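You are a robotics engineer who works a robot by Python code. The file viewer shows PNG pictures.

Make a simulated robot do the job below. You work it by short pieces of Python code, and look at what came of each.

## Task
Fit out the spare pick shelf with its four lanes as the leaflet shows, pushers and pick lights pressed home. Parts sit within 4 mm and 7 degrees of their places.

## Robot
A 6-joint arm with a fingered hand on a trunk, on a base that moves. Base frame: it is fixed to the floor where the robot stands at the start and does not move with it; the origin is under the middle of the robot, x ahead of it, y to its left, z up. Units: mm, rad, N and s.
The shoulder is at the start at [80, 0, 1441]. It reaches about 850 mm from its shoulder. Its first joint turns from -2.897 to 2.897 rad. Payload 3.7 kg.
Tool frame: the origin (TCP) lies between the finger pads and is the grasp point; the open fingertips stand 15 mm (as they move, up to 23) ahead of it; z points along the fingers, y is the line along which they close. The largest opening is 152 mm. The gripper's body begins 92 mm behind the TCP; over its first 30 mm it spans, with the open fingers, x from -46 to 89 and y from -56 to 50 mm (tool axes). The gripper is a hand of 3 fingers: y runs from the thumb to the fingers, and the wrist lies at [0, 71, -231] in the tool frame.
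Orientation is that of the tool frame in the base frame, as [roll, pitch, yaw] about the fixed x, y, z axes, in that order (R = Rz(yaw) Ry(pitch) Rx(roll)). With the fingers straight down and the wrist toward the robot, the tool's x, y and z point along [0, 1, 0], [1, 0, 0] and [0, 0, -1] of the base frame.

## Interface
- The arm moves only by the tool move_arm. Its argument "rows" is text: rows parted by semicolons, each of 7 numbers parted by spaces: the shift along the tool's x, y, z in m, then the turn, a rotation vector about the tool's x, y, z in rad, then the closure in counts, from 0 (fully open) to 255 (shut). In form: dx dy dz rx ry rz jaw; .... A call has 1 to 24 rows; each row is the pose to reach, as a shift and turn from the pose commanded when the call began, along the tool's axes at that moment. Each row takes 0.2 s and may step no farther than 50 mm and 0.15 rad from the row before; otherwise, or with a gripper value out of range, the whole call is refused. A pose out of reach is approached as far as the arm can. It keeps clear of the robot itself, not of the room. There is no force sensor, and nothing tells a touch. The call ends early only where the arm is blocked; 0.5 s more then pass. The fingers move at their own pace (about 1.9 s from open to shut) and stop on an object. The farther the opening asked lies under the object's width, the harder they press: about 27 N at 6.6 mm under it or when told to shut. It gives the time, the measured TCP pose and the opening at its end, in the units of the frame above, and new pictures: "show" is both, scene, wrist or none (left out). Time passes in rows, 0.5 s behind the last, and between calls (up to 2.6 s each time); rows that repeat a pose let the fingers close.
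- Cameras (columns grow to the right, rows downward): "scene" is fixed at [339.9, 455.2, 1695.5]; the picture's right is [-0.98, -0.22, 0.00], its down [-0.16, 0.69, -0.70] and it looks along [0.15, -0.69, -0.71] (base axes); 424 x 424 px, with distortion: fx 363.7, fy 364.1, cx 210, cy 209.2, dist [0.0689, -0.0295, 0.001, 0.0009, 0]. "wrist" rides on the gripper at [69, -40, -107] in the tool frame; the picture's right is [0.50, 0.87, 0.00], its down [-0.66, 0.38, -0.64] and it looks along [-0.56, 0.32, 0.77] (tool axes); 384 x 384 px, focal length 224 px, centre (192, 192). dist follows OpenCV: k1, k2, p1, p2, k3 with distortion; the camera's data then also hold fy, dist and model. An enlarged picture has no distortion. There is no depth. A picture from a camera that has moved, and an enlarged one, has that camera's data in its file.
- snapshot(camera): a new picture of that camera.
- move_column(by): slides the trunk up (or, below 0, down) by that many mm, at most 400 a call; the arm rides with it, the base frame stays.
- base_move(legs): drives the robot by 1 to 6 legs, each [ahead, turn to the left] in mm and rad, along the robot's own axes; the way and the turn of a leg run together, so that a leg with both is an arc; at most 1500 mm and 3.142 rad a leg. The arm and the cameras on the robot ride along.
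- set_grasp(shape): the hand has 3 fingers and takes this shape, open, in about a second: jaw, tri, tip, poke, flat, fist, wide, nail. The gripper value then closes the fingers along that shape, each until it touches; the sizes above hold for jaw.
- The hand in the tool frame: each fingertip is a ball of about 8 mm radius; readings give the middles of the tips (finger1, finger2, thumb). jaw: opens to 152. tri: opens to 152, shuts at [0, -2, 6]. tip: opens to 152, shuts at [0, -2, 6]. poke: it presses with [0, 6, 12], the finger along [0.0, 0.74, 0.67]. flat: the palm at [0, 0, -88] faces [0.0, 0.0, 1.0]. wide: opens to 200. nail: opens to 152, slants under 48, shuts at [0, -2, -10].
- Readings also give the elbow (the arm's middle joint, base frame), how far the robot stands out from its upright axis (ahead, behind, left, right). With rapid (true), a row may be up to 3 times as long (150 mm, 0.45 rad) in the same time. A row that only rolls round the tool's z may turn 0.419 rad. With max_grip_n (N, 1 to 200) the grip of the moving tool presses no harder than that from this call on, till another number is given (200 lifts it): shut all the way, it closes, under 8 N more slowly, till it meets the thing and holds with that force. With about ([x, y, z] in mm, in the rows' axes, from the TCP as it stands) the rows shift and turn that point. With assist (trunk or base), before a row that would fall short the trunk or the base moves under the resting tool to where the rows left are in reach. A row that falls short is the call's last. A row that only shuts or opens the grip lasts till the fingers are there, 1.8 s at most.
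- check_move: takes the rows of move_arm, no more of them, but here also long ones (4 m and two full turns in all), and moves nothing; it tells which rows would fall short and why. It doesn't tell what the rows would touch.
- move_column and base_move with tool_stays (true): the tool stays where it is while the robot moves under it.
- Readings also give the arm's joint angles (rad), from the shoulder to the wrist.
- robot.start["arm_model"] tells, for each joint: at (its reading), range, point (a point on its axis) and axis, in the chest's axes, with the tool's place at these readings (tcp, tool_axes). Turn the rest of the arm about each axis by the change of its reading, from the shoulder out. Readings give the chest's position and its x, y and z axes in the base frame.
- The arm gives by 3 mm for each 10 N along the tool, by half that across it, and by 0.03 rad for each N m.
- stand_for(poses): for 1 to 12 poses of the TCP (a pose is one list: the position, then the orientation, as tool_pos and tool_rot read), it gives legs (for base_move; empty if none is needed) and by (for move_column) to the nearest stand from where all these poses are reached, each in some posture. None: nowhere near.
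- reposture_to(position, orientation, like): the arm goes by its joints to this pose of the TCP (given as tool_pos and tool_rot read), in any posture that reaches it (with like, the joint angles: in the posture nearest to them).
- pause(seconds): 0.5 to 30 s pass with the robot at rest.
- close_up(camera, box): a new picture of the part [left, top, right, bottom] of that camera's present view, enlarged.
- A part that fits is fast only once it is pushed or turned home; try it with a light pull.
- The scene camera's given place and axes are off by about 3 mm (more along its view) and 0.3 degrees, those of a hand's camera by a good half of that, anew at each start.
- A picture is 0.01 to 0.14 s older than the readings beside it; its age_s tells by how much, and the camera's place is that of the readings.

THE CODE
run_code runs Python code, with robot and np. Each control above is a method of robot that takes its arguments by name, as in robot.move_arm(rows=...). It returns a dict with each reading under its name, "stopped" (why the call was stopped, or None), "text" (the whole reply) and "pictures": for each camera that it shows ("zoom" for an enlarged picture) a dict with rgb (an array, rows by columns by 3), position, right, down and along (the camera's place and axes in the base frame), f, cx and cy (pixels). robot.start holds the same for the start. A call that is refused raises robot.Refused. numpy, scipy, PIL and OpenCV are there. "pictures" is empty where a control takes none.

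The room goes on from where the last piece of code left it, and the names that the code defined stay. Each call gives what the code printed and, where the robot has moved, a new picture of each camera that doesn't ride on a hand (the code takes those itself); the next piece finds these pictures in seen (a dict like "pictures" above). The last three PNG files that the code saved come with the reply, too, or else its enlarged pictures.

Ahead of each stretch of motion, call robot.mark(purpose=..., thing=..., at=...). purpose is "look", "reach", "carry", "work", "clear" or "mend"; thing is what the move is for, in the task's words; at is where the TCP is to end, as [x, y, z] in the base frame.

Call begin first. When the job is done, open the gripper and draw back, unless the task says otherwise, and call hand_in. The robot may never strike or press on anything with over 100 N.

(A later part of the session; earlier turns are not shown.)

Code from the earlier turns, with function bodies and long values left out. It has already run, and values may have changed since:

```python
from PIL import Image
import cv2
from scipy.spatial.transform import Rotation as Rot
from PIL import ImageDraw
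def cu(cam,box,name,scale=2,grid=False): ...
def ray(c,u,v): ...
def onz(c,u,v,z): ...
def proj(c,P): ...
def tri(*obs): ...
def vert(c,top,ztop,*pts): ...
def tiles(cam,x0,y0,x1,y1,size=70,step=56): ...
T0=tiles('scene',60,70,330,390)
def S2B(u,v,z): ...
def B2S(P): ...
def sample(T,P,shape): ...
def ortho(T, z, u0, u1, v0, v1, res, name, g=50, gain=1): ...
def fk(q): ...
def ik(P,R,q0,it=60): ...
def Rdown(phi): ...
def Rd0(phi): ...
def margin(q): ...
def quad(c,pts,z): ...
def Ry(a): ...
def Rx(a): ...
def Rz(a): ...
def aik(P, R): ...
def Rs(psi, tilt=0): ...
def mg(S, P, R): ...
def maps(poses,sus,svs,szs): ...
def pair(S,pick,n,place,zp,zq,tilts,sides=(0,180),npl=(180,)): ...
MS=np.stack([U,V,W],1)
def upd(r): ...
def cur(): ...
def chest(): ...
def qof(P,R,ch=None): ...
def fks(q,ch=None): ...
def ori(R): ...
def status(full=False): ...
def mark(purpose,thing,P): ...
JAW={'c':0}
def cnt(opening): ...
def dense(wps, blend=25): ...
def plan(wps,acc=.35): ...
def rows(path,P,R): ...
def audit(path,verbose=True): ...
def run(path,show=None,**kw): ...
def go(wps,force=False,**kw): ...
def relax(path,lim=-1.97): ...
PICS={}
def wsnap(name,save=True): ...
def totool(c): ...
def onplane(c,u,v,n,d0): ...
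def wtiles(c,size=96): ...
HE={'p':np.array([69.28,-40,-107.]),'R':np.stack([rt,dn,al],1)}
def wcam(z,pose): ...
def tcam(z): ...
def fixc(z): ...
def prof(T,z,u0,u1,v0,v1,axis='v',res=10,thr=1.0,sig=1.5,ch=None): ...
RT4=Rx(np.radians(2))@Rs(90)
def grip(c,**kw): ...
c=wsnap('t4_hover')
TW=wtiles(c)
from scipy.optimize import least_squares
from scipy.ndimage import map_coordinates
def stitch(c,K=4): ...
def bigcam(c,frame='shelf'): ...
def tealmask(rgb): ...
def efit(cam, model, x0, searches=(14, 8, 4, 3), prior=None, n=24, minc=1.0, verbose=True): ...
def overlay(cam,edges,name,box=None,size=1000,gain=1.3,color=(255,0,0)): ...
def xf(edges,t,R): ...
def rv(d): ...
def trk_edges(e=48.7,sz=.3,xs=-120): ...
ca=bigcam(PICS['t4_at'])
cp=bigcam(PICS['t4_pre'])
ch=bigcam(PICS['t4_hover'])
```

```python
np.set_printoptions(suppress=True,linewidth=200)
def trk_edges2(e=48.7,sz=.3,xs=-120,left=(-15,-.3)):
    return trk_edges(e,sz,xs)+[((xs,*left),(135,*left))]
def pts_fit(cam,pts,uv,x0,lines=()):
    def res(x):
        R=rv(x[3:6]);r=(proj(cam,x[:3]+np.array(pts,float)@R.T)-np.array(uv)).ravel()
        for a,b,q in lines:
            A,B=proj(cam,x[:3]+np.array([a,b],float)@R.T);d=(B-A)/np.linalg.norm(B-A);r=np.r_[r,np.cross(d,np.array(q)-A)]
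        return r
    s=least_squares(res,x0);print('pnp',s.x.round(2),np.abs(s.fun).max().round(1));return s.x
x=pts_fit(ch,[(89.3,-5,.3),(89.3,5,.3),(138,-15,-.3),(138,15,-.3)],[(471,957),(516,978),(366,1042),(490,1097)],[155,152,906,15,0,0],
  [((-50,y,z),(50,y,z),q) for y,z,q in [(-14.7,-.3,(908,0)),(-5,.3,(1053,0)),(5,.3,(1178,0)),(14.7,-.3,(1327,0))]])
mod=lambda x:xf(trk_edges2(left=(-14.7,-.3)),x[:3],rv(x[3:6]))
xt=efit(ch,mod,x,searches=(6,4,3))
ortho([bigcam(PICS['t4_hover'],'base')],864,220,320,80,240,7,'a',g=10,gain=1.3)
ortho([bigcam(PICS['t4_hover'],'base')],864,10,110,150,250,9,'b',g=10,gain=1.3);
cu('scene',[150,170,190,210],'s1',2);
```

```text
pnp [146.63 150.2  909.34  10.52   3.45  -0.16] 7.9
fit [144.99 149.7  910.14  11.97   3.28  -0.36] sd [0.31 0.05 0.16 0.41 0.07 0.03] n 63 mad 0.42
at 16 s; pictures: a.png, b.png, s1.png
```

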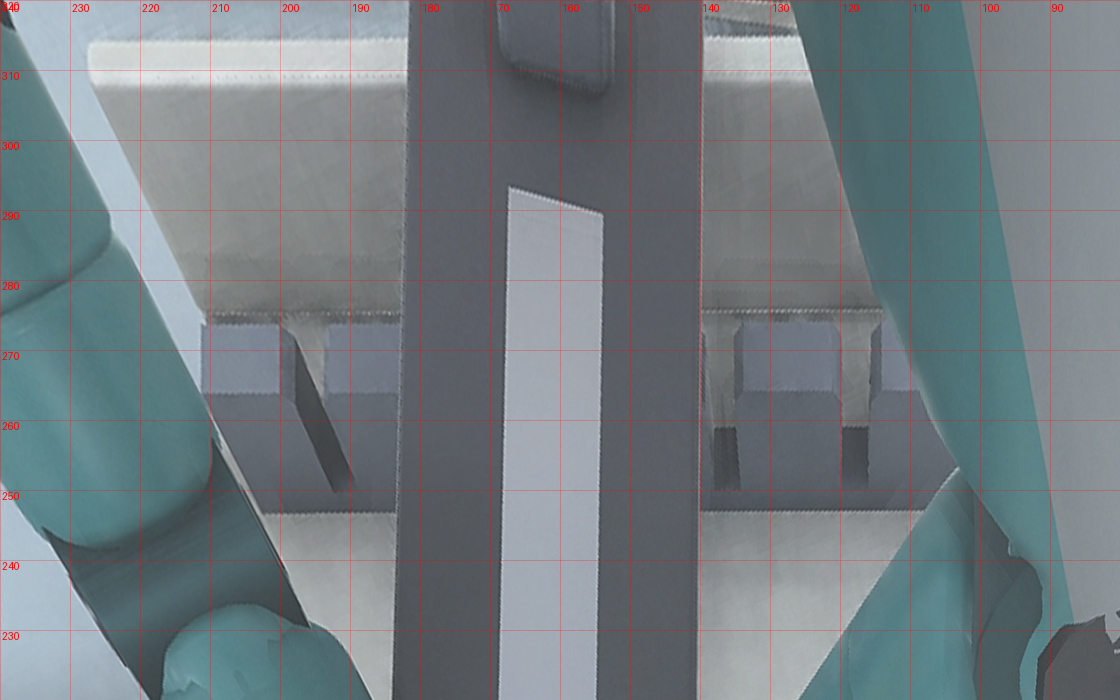

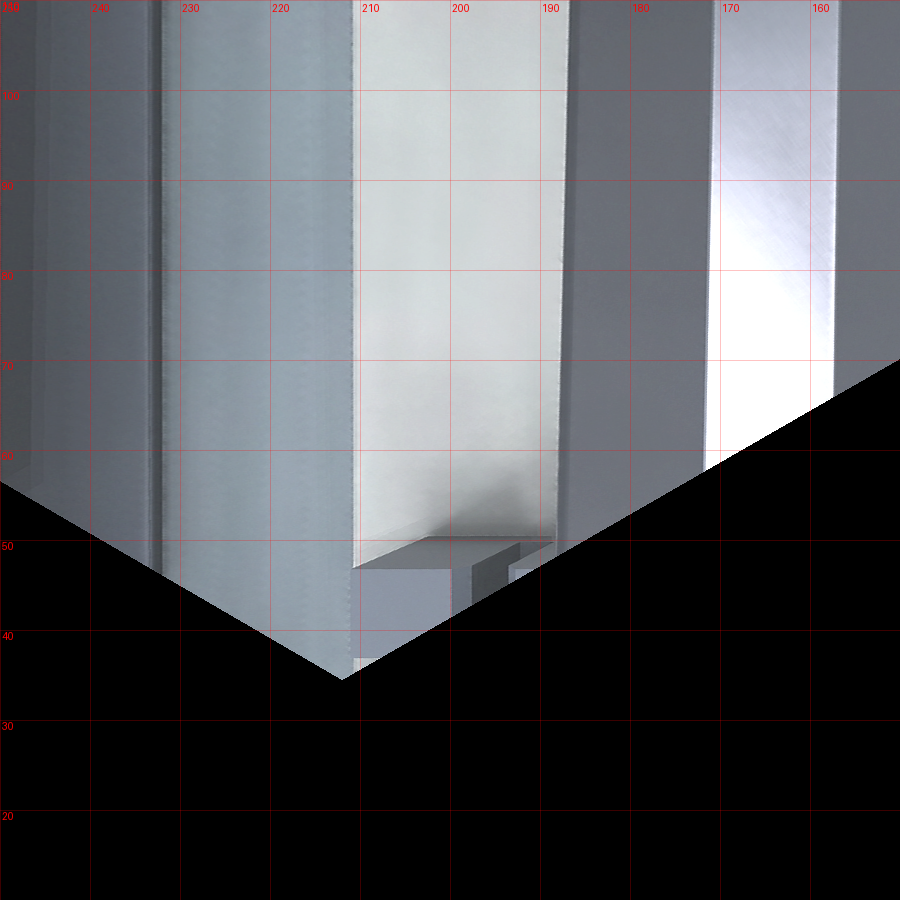

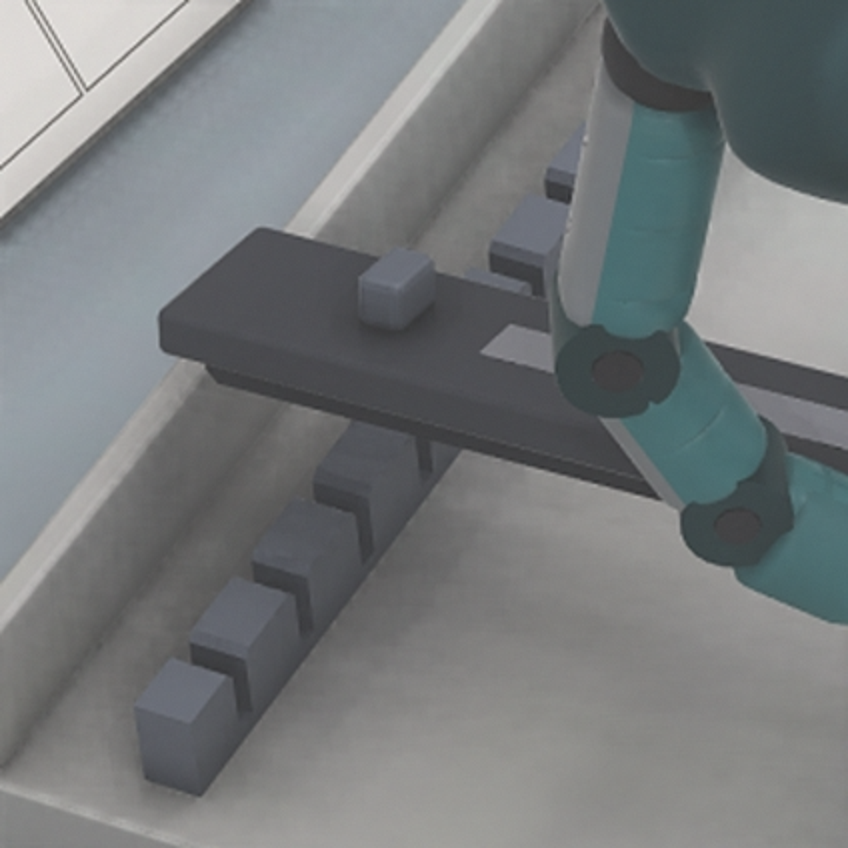

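```python
def scenebig(T,box=(40,60,350,400),f=2180.):
    c0=T[0];k=f/363.7
    x0,y0=(box[0]-210)*k,(box[1]-209.2)*k;w_,h_=int((box[2]-box[0])*k),int((box[3]-box[1])*k)
    acc=np.zeros((h_,w_,3),np.float32);wt=np.zeros((h_,w_,1),np.float32)
    for t in T:
        s=f/t['f'];M=np.float32([[s,0,-x0-t['cx']*s+.5*s-.5],[0,s,-y0-t['cy']*s+.5*s-.5]]);n=t['rgb'].shape[0]
        r_=np.minimum(np.arange(n)+1,n-np.arange(n)).clip(0,48).astype(np.float32);ww=np.outer(r_,r_)
        acc+=cv2.warpAffine(t['rgb'].astype(np.float32)*ww[...,None],M,(w_,h_));wt+=cv2.warpAffine(ww,M,(w_,h_))[...,None]
    A=np.stack([c0['right'],c0['down'],c0['along']],1);u_,_,v_=np.linalg.svd(A);A=MS.T@u_@v_
    return dict(rgb=(acc/np.maximum(wt,1e-6)).clip(0,255).astype(np.uint8),f=f,cx=-x0-.5,cy=-y0-.5,position=B2S(c0['position']),right=A[:,0],down=A[:,1],along=A[:,2])
SC0=scenebig(T0)
names=['a','b','cw','hd','zr','rw','wi','wo','zw','zl','ul','us','sw','sl','zs','zt','slw','sll']
g0=dict(a=26,b=256,cw=10,hd=15,zr=0,rw=8,wi=287,wo=291.5,zw=9,zl=-33,ul=-58,us=-42,sw=3.5,sl=14,zs=-25,zt=-45,slw=2,sll=15.7)
LANES=(160,60,-40,-140)
def shelf_scene(g):
    E=[]
    for u in (g['a'],g['b']):
        w=g['cw']
        for k in range(-10,10):
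            v=20*k+10
            E+=[((u+w,v-5,0),(u+w,v+5,0)),((u+1,v-6.5,0),(u+w-1,v-6.5,0))][:1]
        E+=[((u,-210,-g['hd']),(u,210,-g['hd'])),((u+1,215,0),(u+w-1,215,0)),((u+1,215,-g['hd']),(u+w-1,215,-g['hd'])),((u+1,-215,0),(u+w-1,-215,0)),((u+w,215,-1),(u+w,215,1-g['hd']))]
    r,z=g['rw'],g['zr']
    E+=[((r,-220,z),(r,220,z)),((-r,-220,z),(-r,220,z)),((-r,-220,-g['hd']),(-r,220,-g['hd'])),((-r+1,225,z),(r-1,225,z)),((-r+1,-225,z),(r-1,-225,z)),((-r+1,225,-g['hd']),(r-1,225,-g['hd']))]
    for v in LANES:
        a,b=g['slw'],g['sll']
        E+=[((a,v-b+1,z),(a,v+b-1,z)),((-a,v-b+1,z),(-a,v+b-1,z)),((-a+.5,v+b,z),(a-.5,v+b,z)),((-a+.5,v-b,z),(a-.5,v-b,z))]
        u,a,b=g['us'],g['sw'],g['sl']
        E+=[((u+a,v-b+2,g['zs']),(u+a,v+b-2,g['zs'])),((u-a+1,v-b,g['zs']),(u+a-1,v-b,g['zs'])),((u-a,v-b+2,g['zl']),(u-a,v+b-2,g['zl'])),((u-a+1,v+b,g['zl']),(u+a-1,v+b,g['zl']))]
    E+=[((45,-225,-g['hd']),(245,-225,-g['hd'])),((15,225,-g['hd']),(280,225,-g['hd'])),((15,225,g['zt']),(110,225,g['zt'])),((170,225,g['zt']),(280,225,g['zt']))]
    E+=[((g['wo'],-220,g['zw']),(g['wo'],220,g['zw'])),((g['wi'],-220,g['zw']),(g['wi'],220,g['zw'])),((g['wi'],-220,-g['hd']),(g['wi'],220,-g['hd'])),((g['wi']+1,-225,g['zw']),(g['wo']-1,-225,g['zw'])),((g['wi'],-225,g['zw']-2),(g['wi'],-225,2-g['hd']))]
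    E+=[((g['ul'],-220,g['zl']),(g['ul'],220,g['zl'])),((g['ul']+2,-225,g['zl']),(-12,-225,g['zl'])),((g['ul']+2,225,g['zl']),(-12,225,g['zl'])),((-r,-220,g['zl']),(-r,220,g['zl']))]
    return E
mod=lambda x:xf(shelf_scene(dict(zip(names,x[6:]))),x[:3],rv(x[3:6]))
x0=np.r_[0,0.3,870.5,0,0,0,[g0[n] for n in names]]
xs=efit(SC0,mod,x0,searches=(5,3,2),prior=[9]*6+[3]*len(names),minc=.5)
GS=dict(zip(names,xs[6:].round(2)));print(GS)
overlay(SC0,mod(xs),'a',box=[620,420,1520,1120],size=1600,gain=1.1);
```

```text
fit [ -0.24  -1.15 869.47   0.07   0.29  -0.05  27.47 257.48   9.84  16.5   -0.12   7.55 289.12 294.54   8.03 -32.69 -57.33 -41.64   3.81  13.49 -24.8  -48.47   2.14  15.77] sd [0.22 0.82 0.8  0.05 0.05 0.02 0.09 0.33 0.09 0.15 0.19 0.04 0.37 0.4  0.24 0.23 0.09 0.1  0.08 0.22 0.31 0.24 0.1  0.11] n 430 mad 0.12
{'a': np.float64(27.47), 'b': np.float64(257.48), 'cw': np.float64(9.84), 'hd': np.float64(16.5), 'zr': np.float64(-0.12), 'rw': np.float64(7.55), 'wi': np.float64(289.12), 'wo': np.float64(294.54), 'zw': np.float64(8.03), 'zl': np.float64(-32.69), 'ul': np.float64(-57.33), 'us': np.float64(-41.64), 'sw': np.float64(3.81), 'sl': np.float64(13.49), 'zs': np.float64(-24.8), 'zt': np.float64(-48.47), 'slw': np.float64(2.14), 'sll': np.float64(15.77)}
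at 16 s; pictures: a.png
```

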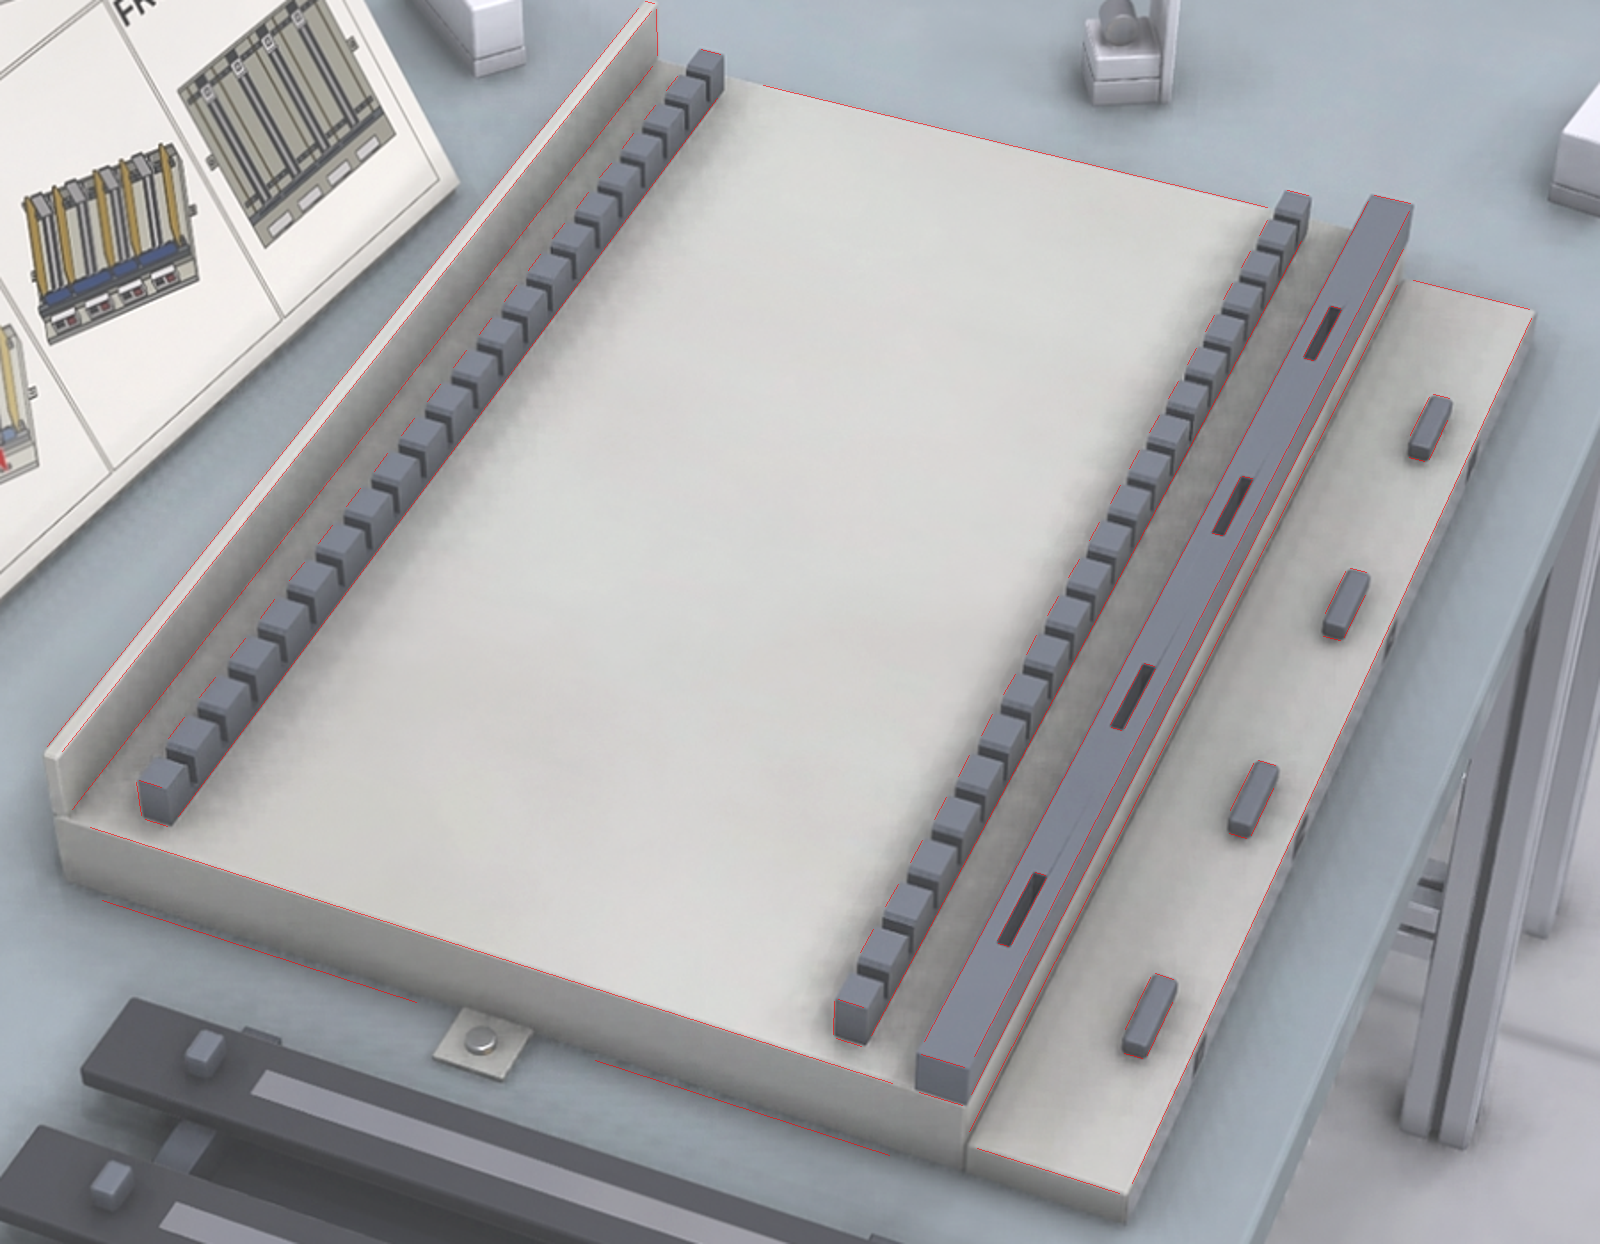

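```python
# put the scene camera into the frame of the hand readings through the shelf
SHP={'t':np.array([8.8,-2.4,861.9]),'R':rv([0,0,.1])}
def rescene():
    Rm=SHP['R']@rv(xs[3:6]).T
    d=dict(position=SHP['t']+Rm@(B2S(T0[0]['position'])-xs[:3]))
    A=np.stack([T0[0][k] for k in('right','down','along')],1);u_,_,v_=np.linalg.svd(A);A=Rm@MS.T@u_@v_
    d['right'],d['down'],d['along']=A.T;return d
SCP=rescene();SC1={**SC0,**SCP}
tn=['L','w','th','s0','s1','sw','su','sl','sv','sh']
t0=dict(L=138,w=15,th=8,s0=-134,s1=89.3,sw=5,su=106,sl=3.5,sv=6,sh=8)
def trk_scene(g):
    L,w=g['L'],g['w']
    return [((L,-w+2,0),(L,w-2,0)),((-L+2,-w,0),(L-2,-w,0)),((-L+2,w,-g['th']),(L-2,w,-g['th'])),((-L,-w+2,-g['th']),(-L,w-2,-g['th'])),((L,w,-1.5),(L,w,1.5-g['th'])),
     ((g['s0']+1,g['sw'],0),(g['s1']-1,g['sw'],0)),((g['s0']+1,-g['sw'],0),(g['s1']-1,-g['sw'],0)),((g['s0'],-4,0),(g['s0'],4,0)),((g['s1'],-4,0),(g['s1'],4,0)),
     ((g['su']+g['sl'],-4,g['sh']),(g['su']+g['sl'],4,g['sh'])),((g['su']-g['sl'],-4,g['sh']),(g['su']-g['sl'],4,g['sh'])),((g['su']-2,-g['sv'],g['sh']),(g['su']+2,-g['sv'],g['sh'])),((g['su']-2,g['sv'],g['sh']),(g['su']+2,g['sv'],g['sh'])),((g['su']-2,g['sv'],0),(g['su']+2,g['sv'],0))]
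def mod(x):
    g=dict(zip(tn,x[5:]));E=[]
    for k in range(3):E+=xf(trk_scene(g),x[:3]+rv([0,0,x[3]])@np.array([0,k*x[4],0]),rv([0,0,x[3]]))
    return E
xr=efit(SC1,mod,np.r_[105,291,843.3,0,54,[t0[n] for n in tn]],searches=(7,4,3),prior=[9,9,9,3,.01]+[3]*len(tn),minc=.4)
print(dict(zip(tn,xr[5:].round(2))))
overlay(SC1,mod(xr),'a',size=1400,gain=1.5)
def shelf_wrist(vlo=-200,vhi=200):
    E=[]
    for u in (27.5,257.5):
        for k in range(-10,10):
            v=20*k+10
            if vlo<v<vhi:E+=[((u+10,v-5,0),(u+10,v+5,0)),((u,v-5,0),(u,v+5,0)),((u+1,v-6.45,0),(u+9,v-6.45,0)),((u+1,v+6.45,0),(u+9,v+6.45,0))]
        E+=[((u+1,215,0),(u+9,215,0)),((u+1,203.55,0),(u+9,203.55,0)),((u,205,0),(u,214,0)),((u+10,205,0),(u+10,214,0))]
    return E
ES=[e for e in shelf_wrist(100,200) if not(e[0][0]>200 and 138<e[0][1]<187) and not (e[0][0]<100 and e[0][1]<196)]+[((45,225,-16),(175,225,-16)),((257.5,108,-16),(257.5,140,-16)),((257.5,196,-16),(257.5,212,-16)),((37.5,202,-16),(37.5,214,-16))]
mod=lambda x:xf(ES,x[:3],rv(x[3:6]))
xh=efit(ch,mod,np.r_[SHP['t'],0,0,.1],searches=(5,3,2),minc=.5)
overlay(ch,mod(xh),'b',box=[280,760,760,1100],size=1200)
overlay(ch,mod(xh),'c',box=[1200,0,1536,250],size=900);
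```

```text
fit [ 104.72  291.3   841.41    0.1    54.    139.33   15.19    1.09 -134.17   89.06    5.04  105.93    3.64    5.46    8.19] sd [0.16 0.25 0.36 0.01 0.   0.09 0.05 0.11 0.13 0.14 0.03 0.14 0.08 0.1  0.16] n 346 mad 0.11
{'L': np.float64(139.33), 'w': np.float64(15.19), 'th': np.float64(1.09), 's0': np.float64(-134.17), 's1': np.float64(89.06), 'sw': np.float64(5.04), 'su': np.float64(105.93), 'sl': np.float64(3.64), 'sv': np.float64(5.46), 'sh': np.float64(8.19)}
fit [  9.1   -2.74 862.75  -0.16   0.04   0.08] sd [0.28 0.22 0.28 0.07 0.1  0.05] n 53 mad 0.05
at 16 s; pictures: a.png, b.png, c.png
```

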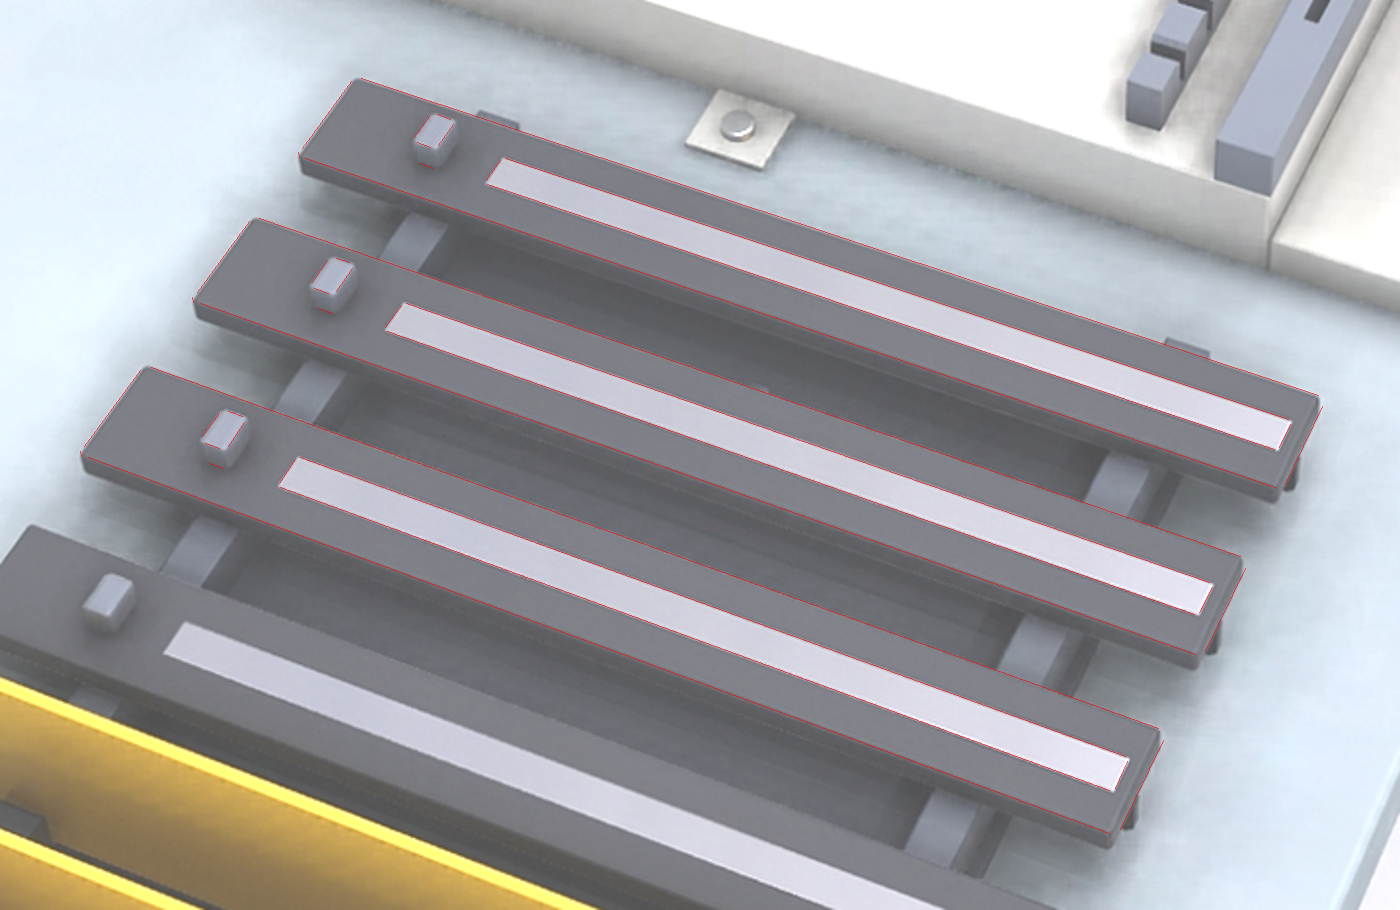

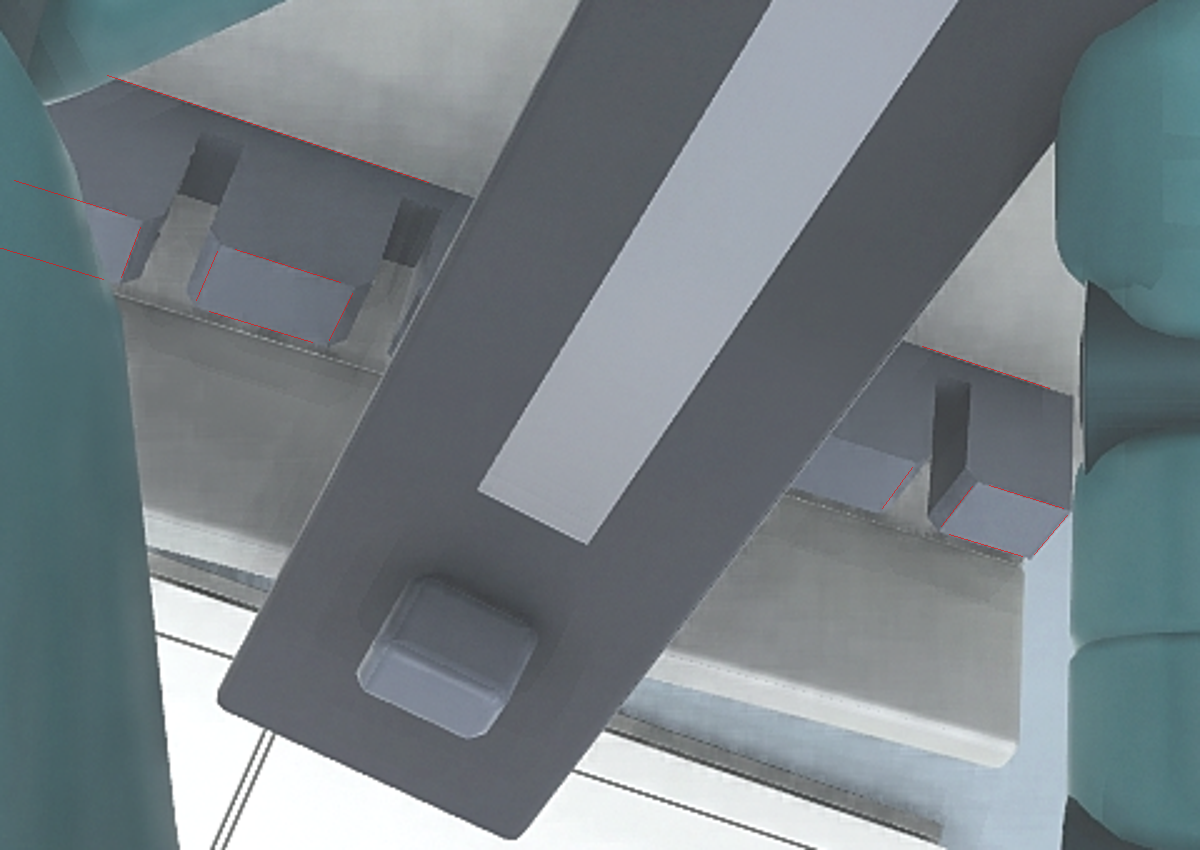

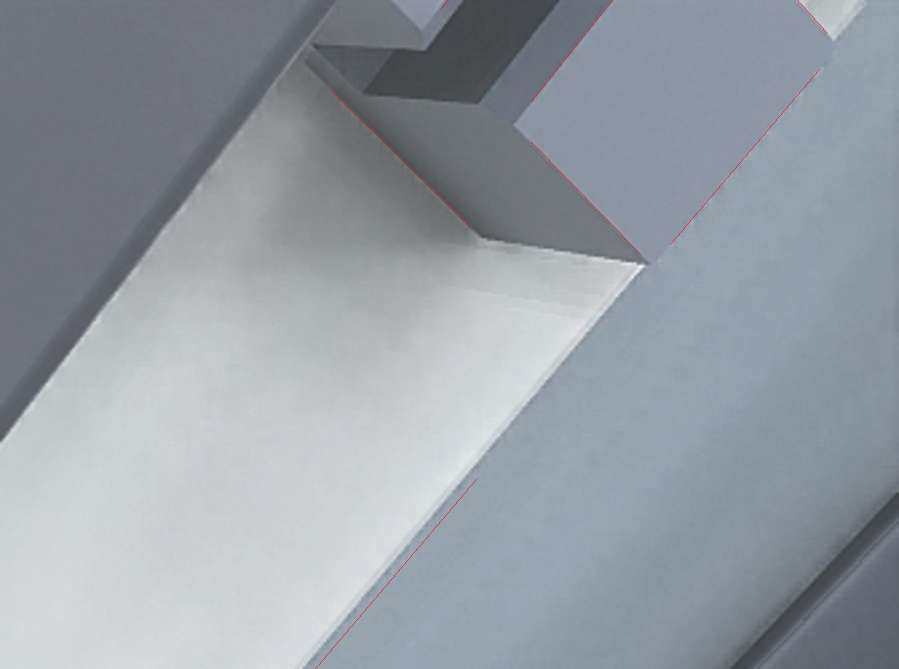

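```python
def trk_w(left=(-15,-1.0),xs_=-120):
    return [((xs_,5,.2),(87,5,.2)),((xs_,-5,.2),(87,-5,.2)),((89,-4,.2),(89,4,.2)),((138.5,-13,-.15),(138.5,13,-.15)),((xs_,14.85,-.6),(136,14.85,-.6)),((xs_,*left),(136,*left))]
for nm,cam in (('pre',cp),('at',ca)):
    x=efit(cam,lambda x:xf(trk_w(left=(-15,-7.5))[:5],x[:3],rv(x[3:6])),[104.5,453,843.5,0,0,0],searches=(6,4,3))
mod=lambda x:xf(trk_w(),x[:3],rv(x[3:6]))
xt=efit(ch,mod,xt,searches=(6,4,3,2))
stud=[((102,-6,0),(102,6,0)),((102,-6,8),(102,6,8)),((110,-6,8),(110,6,8)),((102,-6,8),(110,-6,8)),((102,6,8),(110,6,8))]
overlay(ch,xf(trk_w()+stud,xt[:3],rv(xt[3:])),'a',box=[330,800,680,1130],size=900,gain=1.5)
def ssnap(box):
    T=tiles('scene',*box);c=scenebig(T,box);c.update(SCP);return c
sc=ssnap((150,160,262,272))
def box_edges(lo,hi):
    E=[]
    for ax in range(3):
        o=[i for i in range(3) if i!=ax]
        for a in (lo,hi):
            for b in (lo,hi):
                p=np.zeros(3);p[o[0]]=a[o[0]];p[o[1]]=b[o[1]];q=p.copy();p[ax]=lo[ax];q[ax]=hi[ax];E.append((p,q))
    return E
TRK=box_edges((-139,-15,-8),(139,15,0))+box_edges((-134,-5,0),(89,5,0))+box_edges((-139,0,-20),(139,0,-8))
overlay(sc,xf(TRK,xt[:3],rv(xt[3:])),'b',size=1400,gain=1.4);
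```

```text
fit [100.82 452.95 841.4   20.27  -2.93   0.11] sd [1.02 0.15 0.8  2.   0.18 0.05] n 66 mad 0.23
fit [106.16 453.49 842.69   0.09   0.02   0.15] sd [0.4  0.11 0.31 0.32 0.08 0.04] n 58 mad 0.12
fit [148.38 150.14 908.53  11.93   3.63  -0.34] sd [0.44 0.06 0.24 0.48 0.08 0.04] n 61 mad 0.51
at 16 s; pictures: a.png, b.png
```

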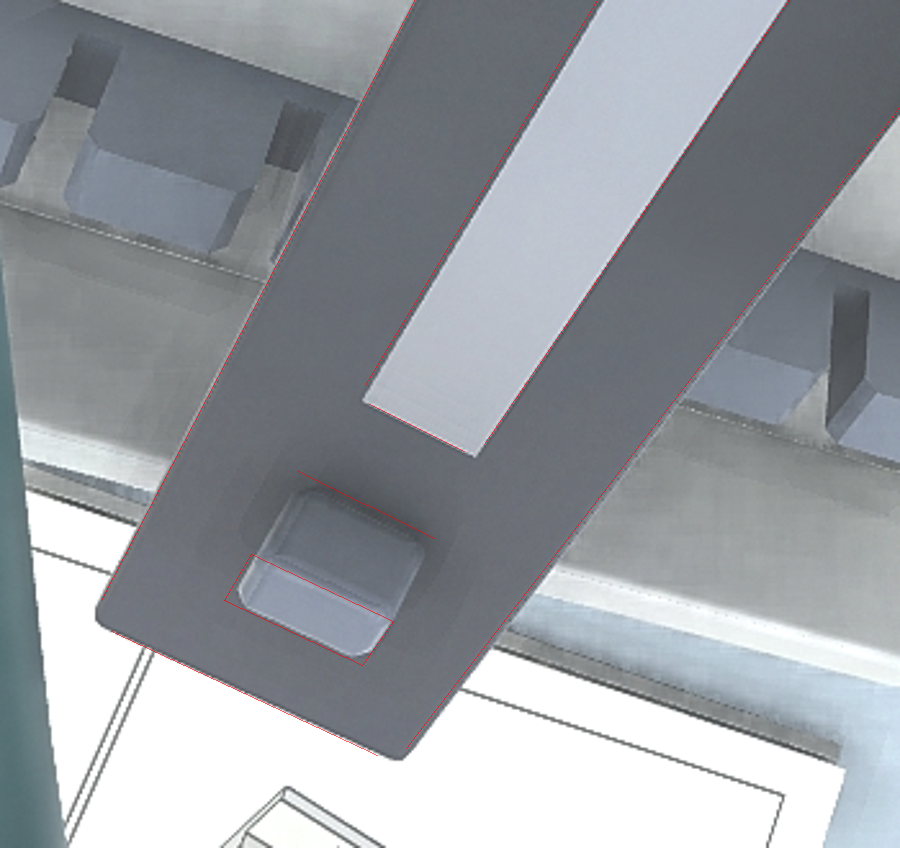

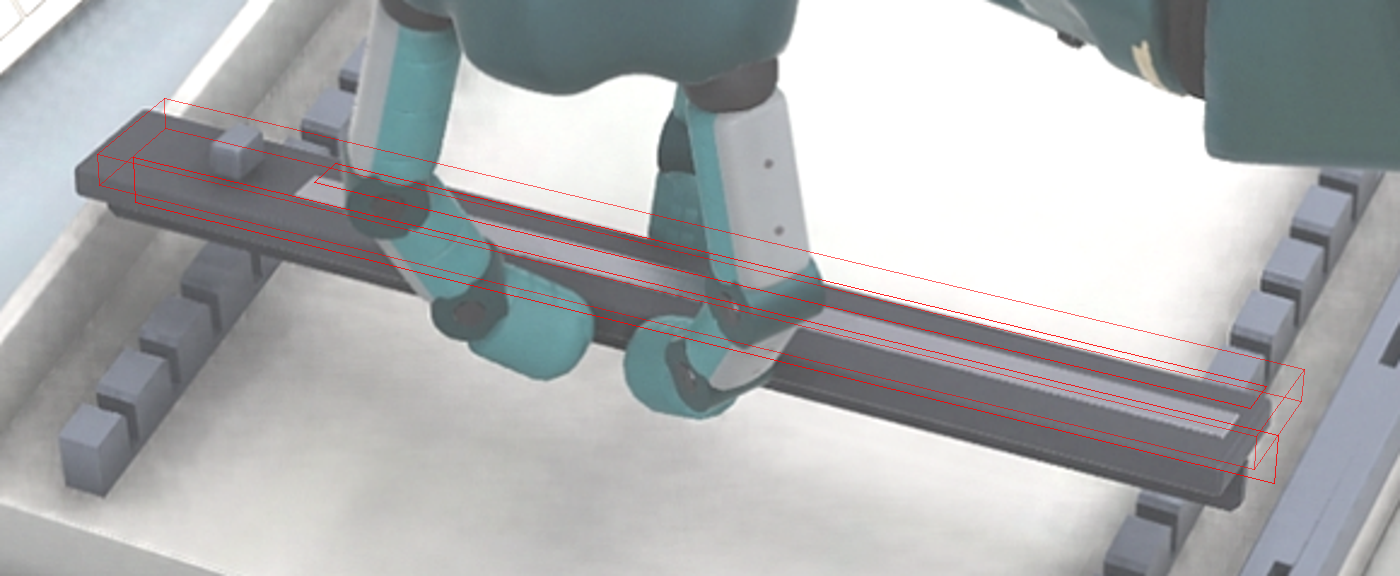

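```python
def measure(cam,E,S_,n=24,minc=.6):
    if 'gray' not in cam:
        cam['gray']=cv2.GaussianBlur(cam['rgb'].astype(np.float32),(0,0),1.0);cam['mask']=tealmask(cam['rgb'])
    G=cam['gray'];H_,W_=G.shape[:2];obs=[]
    for k,e in enumerate(E):
        a,b=np.array(e[0],float),np.array(e[1],float)
        if min((a-cam['position'])@cam['along'],(b-cam['position'])@cam['along'])<10: continue
        L=np.linalg.norm(np.diff(proj(cam,np.array([a,b])),axis=0));m=int(np.clip(L/10,2,n))
        ts=(np.arange(m)+.5)/m;P=a+ts[:,None]*(b-a);q=proj(cam,P);q2=proj(cam,P+(b-a)*1e-3)
        for t,p_,p2 in zip(ts,q,q2):
            if not(S_+4<p_[0]<W_-S_-4 and S_+4<p_[1]<H_-S_-4) or cam['mask'][int(p_[1]),int(p_[0])]:continue
            d=(p2-p_)/np.linalg.norm(p2-p_);nn=np.array([d[1],-d[0]]);o=np.arange(-S_-1,S_+1.01,.5)
            pol=0
            if len(e)>3:  # e[2]: +1 inside brighter, -1 darker; e[3]: a point on the inside
                pol=e[2]*np.sign((proj(cam,np.array(e[3],float))[0]-p_)@nn)
            xy=p_[None,None]+o[None,:,None]*nn+np.arange(-3,4)[:,None,None]*d
            pr=np.stack([map_coordinates(G[...,ch_],[xy[...,1],xy[...,0]],order=1).mean(0) for ch_ in range(3)],1)
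            gr=np.gradient(pr,axis=0)*2;g=np.sqrt((gr**2).mean(1))
            if pol:g=g*(np.sign(gr.sum(1))==pol)
            i=1+np.argmax(g[1:-1]*np.exp(-.5*(o[1:-1]/(1.5*S_))**2))
            if g[i]<minc or g[i]<g[i-1] or g[i]<g[i+1]:continue
            den=g[i-1]-2*g[i]+g[i+1];off=o[i]+(.25*(g[i-1]-g[i+1])/den if den<0 else 0)
            obs.append((k,t,p_+off*nn,nn))
    return [np.array([o[i] for o in obs]) for i in range(4)]
def mfit(pairs,x0,searches=(8,5,3,2),prior=None,verbose=True,minc=.6,detail=False):
    x=np.array(x0,float)
    for S_ in searches:
        OB=[measure(cam,m(x),S_,minc=minc) for cam,m in pairs]
        def res(x,split=False):
            out=[]
            for (cam,m),(ks,ts,qs,ns) in zip(pairs,OB):
                if len(ks)==0: out.append(np.zeros(0));continue
                E=m(x);A=np.array([e[0] for e in E],float)[ks];B=np.array([e[1] for e in E],float)[ks]
                out.append(((proj(cam,A+ts[:,None]*(B-A))-qs)*ns).sum(1))
            if split:return out
            r=np.concatenate(out);fs=max(.7,S_/5)
            r=np.sign(r)*fs*np.sqrt(np.log1p((r/fs)**2))
            return r if prior is None else np.r_[r,(x-np.array(x0))/np.array(prior)]
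        s=least_squares(res,x);x=s.x
    rs=res(x,True);J=s.jac;sd=np.sqrt(np.diag(np.linalg.pinv(J.T@J)))*.7
    if verbose: print('fit',x.round(2),'sd',sd.round(2),'n',[len(r) for r in rs],'mad',[round(float(np.median(np.abs(r))),2) for r in rs if len(r)])
    if detail:
        for r,ob in zip(rs,OB): print('  ',{int(k):(int((ob[0]==k).sum()),round(float(np.median(r[ob[0]==k])),1)) for k in set(ob[0])})
    return x
def xf(edges,t,R):
    return [(t+R@np.array(e[0],float),t+R@np.array(e[1],float))+((e[2],t+R@np.array(e[3],float)) if len(e)>3 else ()) for e in edges]
SHP={'t':np.array([9.0,-2.6,862.5]),'R':rv([0,0,.08])};SCP=rescene();SC1={**SC0,**SCP};sc.update(SCP)
STRIP=[((-132,5,.2),(87,5,.2),1,(0,0,0)),((-132,-5,.2),(87,-5,.2),1,(0,0,0)),((89,-4,.2),(89,4,.2),1,(0,0,0)),((-134,-4,.2),(-134,4,.2),1,(0,0,0))]
TW_=STRIP+[((138.7,-13,-.2),(138.7,13,-.2)),((-120,14.85,-.5),(136,14.85,-.5))]
TS_=STRIP+[((138.8,-13,-.3),(138.8,13,-.3)),((-136,-14.7,-.3),(136,-14.7,-.3))]
pm=lambda E:(lambda x:xf(E,x[:3],rv(x[3:6])))
x1=pts_fit(ch,[(89,-5,.2),(89,5,.2),(138.7,15,-.3)],[(471,957),(516,978),(491,1097)],xt,[((-50,y,z),(50,y,z),q) for y,z,q in [(-5,.2,(1053,0)),(5,.2,(1178,0)),(14.85,-.5,(1327,0))]])
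xt=mfit([(ch,pm(TW_)),(sc,pm(TS_))],[155,151,904,12,3,-.3],searches=(14,9,5,3,2),detail=True)
overlay(sc,xf(TRK,xt[:3],rv(xt[3:])),'b',size=1400,gain=1.4)
overlay(ch,xf(TRK,xt[:3],rv(xt[3:])),'a',box=[330,700,780,1130],size=900,gain=1.5);
```

```text
pnp [153.93 151.67 904.71  13.31   3.63  -0.18] 5.9
fit [153.64 151.72 903.1   11.35   2.63  -0.52] sd [0.2  0.03 0.06 0.29 0.04 0.02] n [45, 57] mad [0.16, 0.14]
   {0: (15, 0.0), 1: (13, 0.0), 2: (2, 0.6), 4: (11, -0.1), 5: (4, -0.3)}
   {0: (16, -0.1), 1: (17, 0.0), 2: (2, -0.1), 3: (2, -0.5), 4: (3, 0.4), 5: (17, 0.2)}
at 16 s; pictures: b.png, a.png
```

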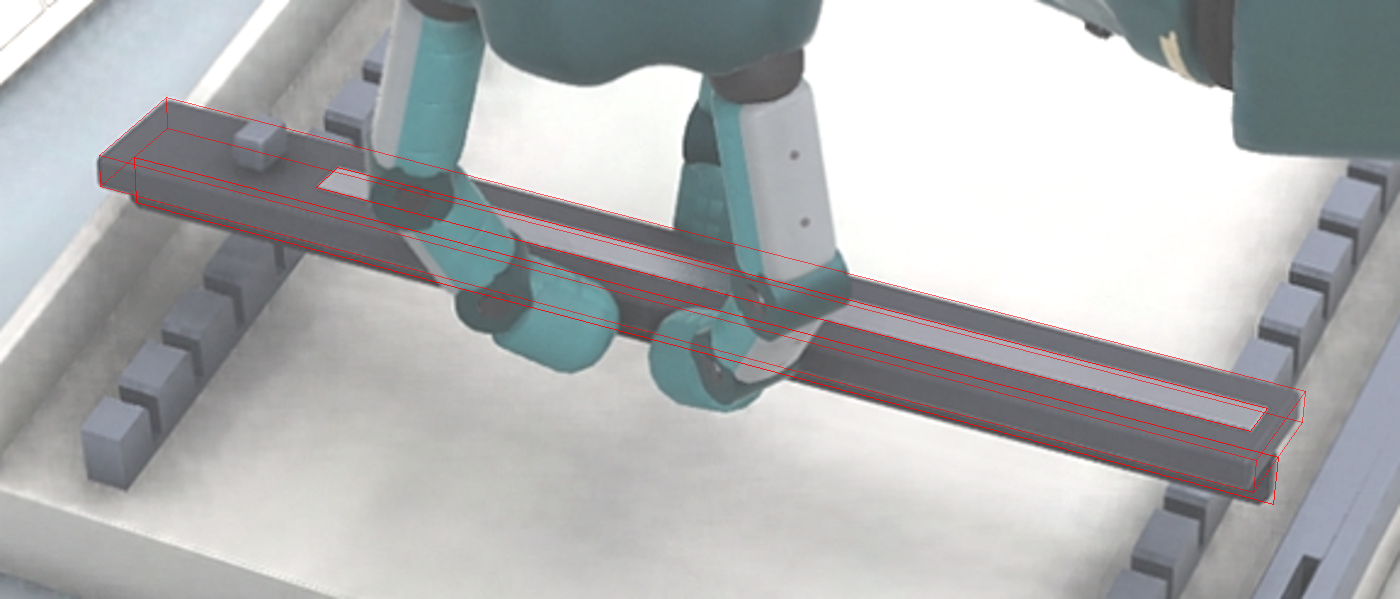

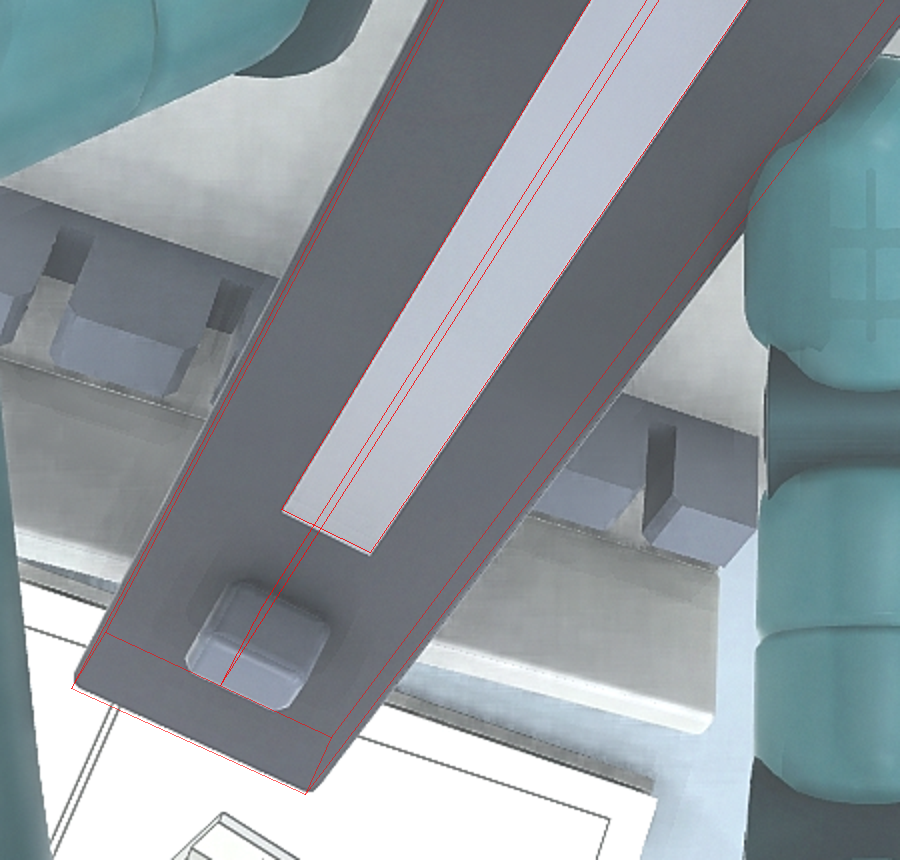

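```python
def shelfpt(u,v,z): return SHP['t']+SHP['R']@np.array([u,v,z],float)
def toolfor(xobj,tgt,Rt,pose=None):
    P,R=pose or cur();Ro=rv(xobj[3:6]);D=Rt@Ro.T
    return tgt+D@(P-xobj[:3]),D@R
def objnow(xobj,pose):
    P0_,R0_=pose;P,R=cur();D=R@R0_.T
    return np.r_[P+D@(xobj[:3]-P0_),np.degrees(Rot.from_matrix(D@rv(xobj[3:6])).as_rotvec())]
pose0=cur()
P,R=toolfor(xt,shelfpt(148.5,160,25),SHP['R']);print(P,ori(R))
go([dict(P=P,R=R,v=.4)])
c=wsnap('t4_low',False);stitch(c);cl=bigcam(c);sc=ssnap((150,160,262,272))
x0=objnow(xt,pose0);print(x0)
xt=mfit([(cl,pm(TW_)),(sc,pm(TS_))],x0,searches=(14,9,5,3,2),detail=True)
overlay(sc,xf(TRK,xt[:3],rv(xt[3:])),'b',size=1400,gain=1.4)
overlay(cl,xf(TRK,xt[:3],rv(xt[3:]))+xf(shelf_wrist(100,200),SHP['t'],SHP['R']),'a',box=[200,0,1536,1200],size=1300,gain=1.3);
```

```text
[157.84791888 171.73834294 888.97684945] psi 90.36 rx 9.20 tilt 2.55
rows 5 min margin 0.57 at 0 elbow min 1.05 max dq 0.06 zmin 889 end q [-0.71  0.39  0.    1.05 -0.87 -1.39 -1.49]
t 17.1 stopped None | P [157.2 172.5 888.2] psi 90.20 rx 9.02 tilt 2.61 | open 39.5 q [-0.71, 0.384, 0.0, 1.063, -0.864, -1.398, -1.499]
   S [-269.  308. 1477.] h -44.8 tips [[14.4, 8.2, 1.3], [-12.9, 8.1, 3.2], [0.0, -34.0, 7.0]]
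[156.58501442 158.38285405 886.67754885   0.18252146  -0.05705283  -0.07248377]
fit [156.81 158.45 886.6   -0.52   0.04  -0.1 ] sd [0.23 0.02 0.07 0.33 0.04 0.02] n [49, 55] mad [0.23, 0.19]
   {0: (12, -0.0), 1: (17, 0.0), 2: (3, 0.1), 4: (11, -0.1), 5: (6, -0.0)}
   {0: (15, -0.2), 1: (18, -0.1), 2: (1, -0.6), 3: (1, -1.4), 4: (3, 0.4), 5: (17, 0.4)}
at 17 s; pictures: scene, b.png, a.png
```

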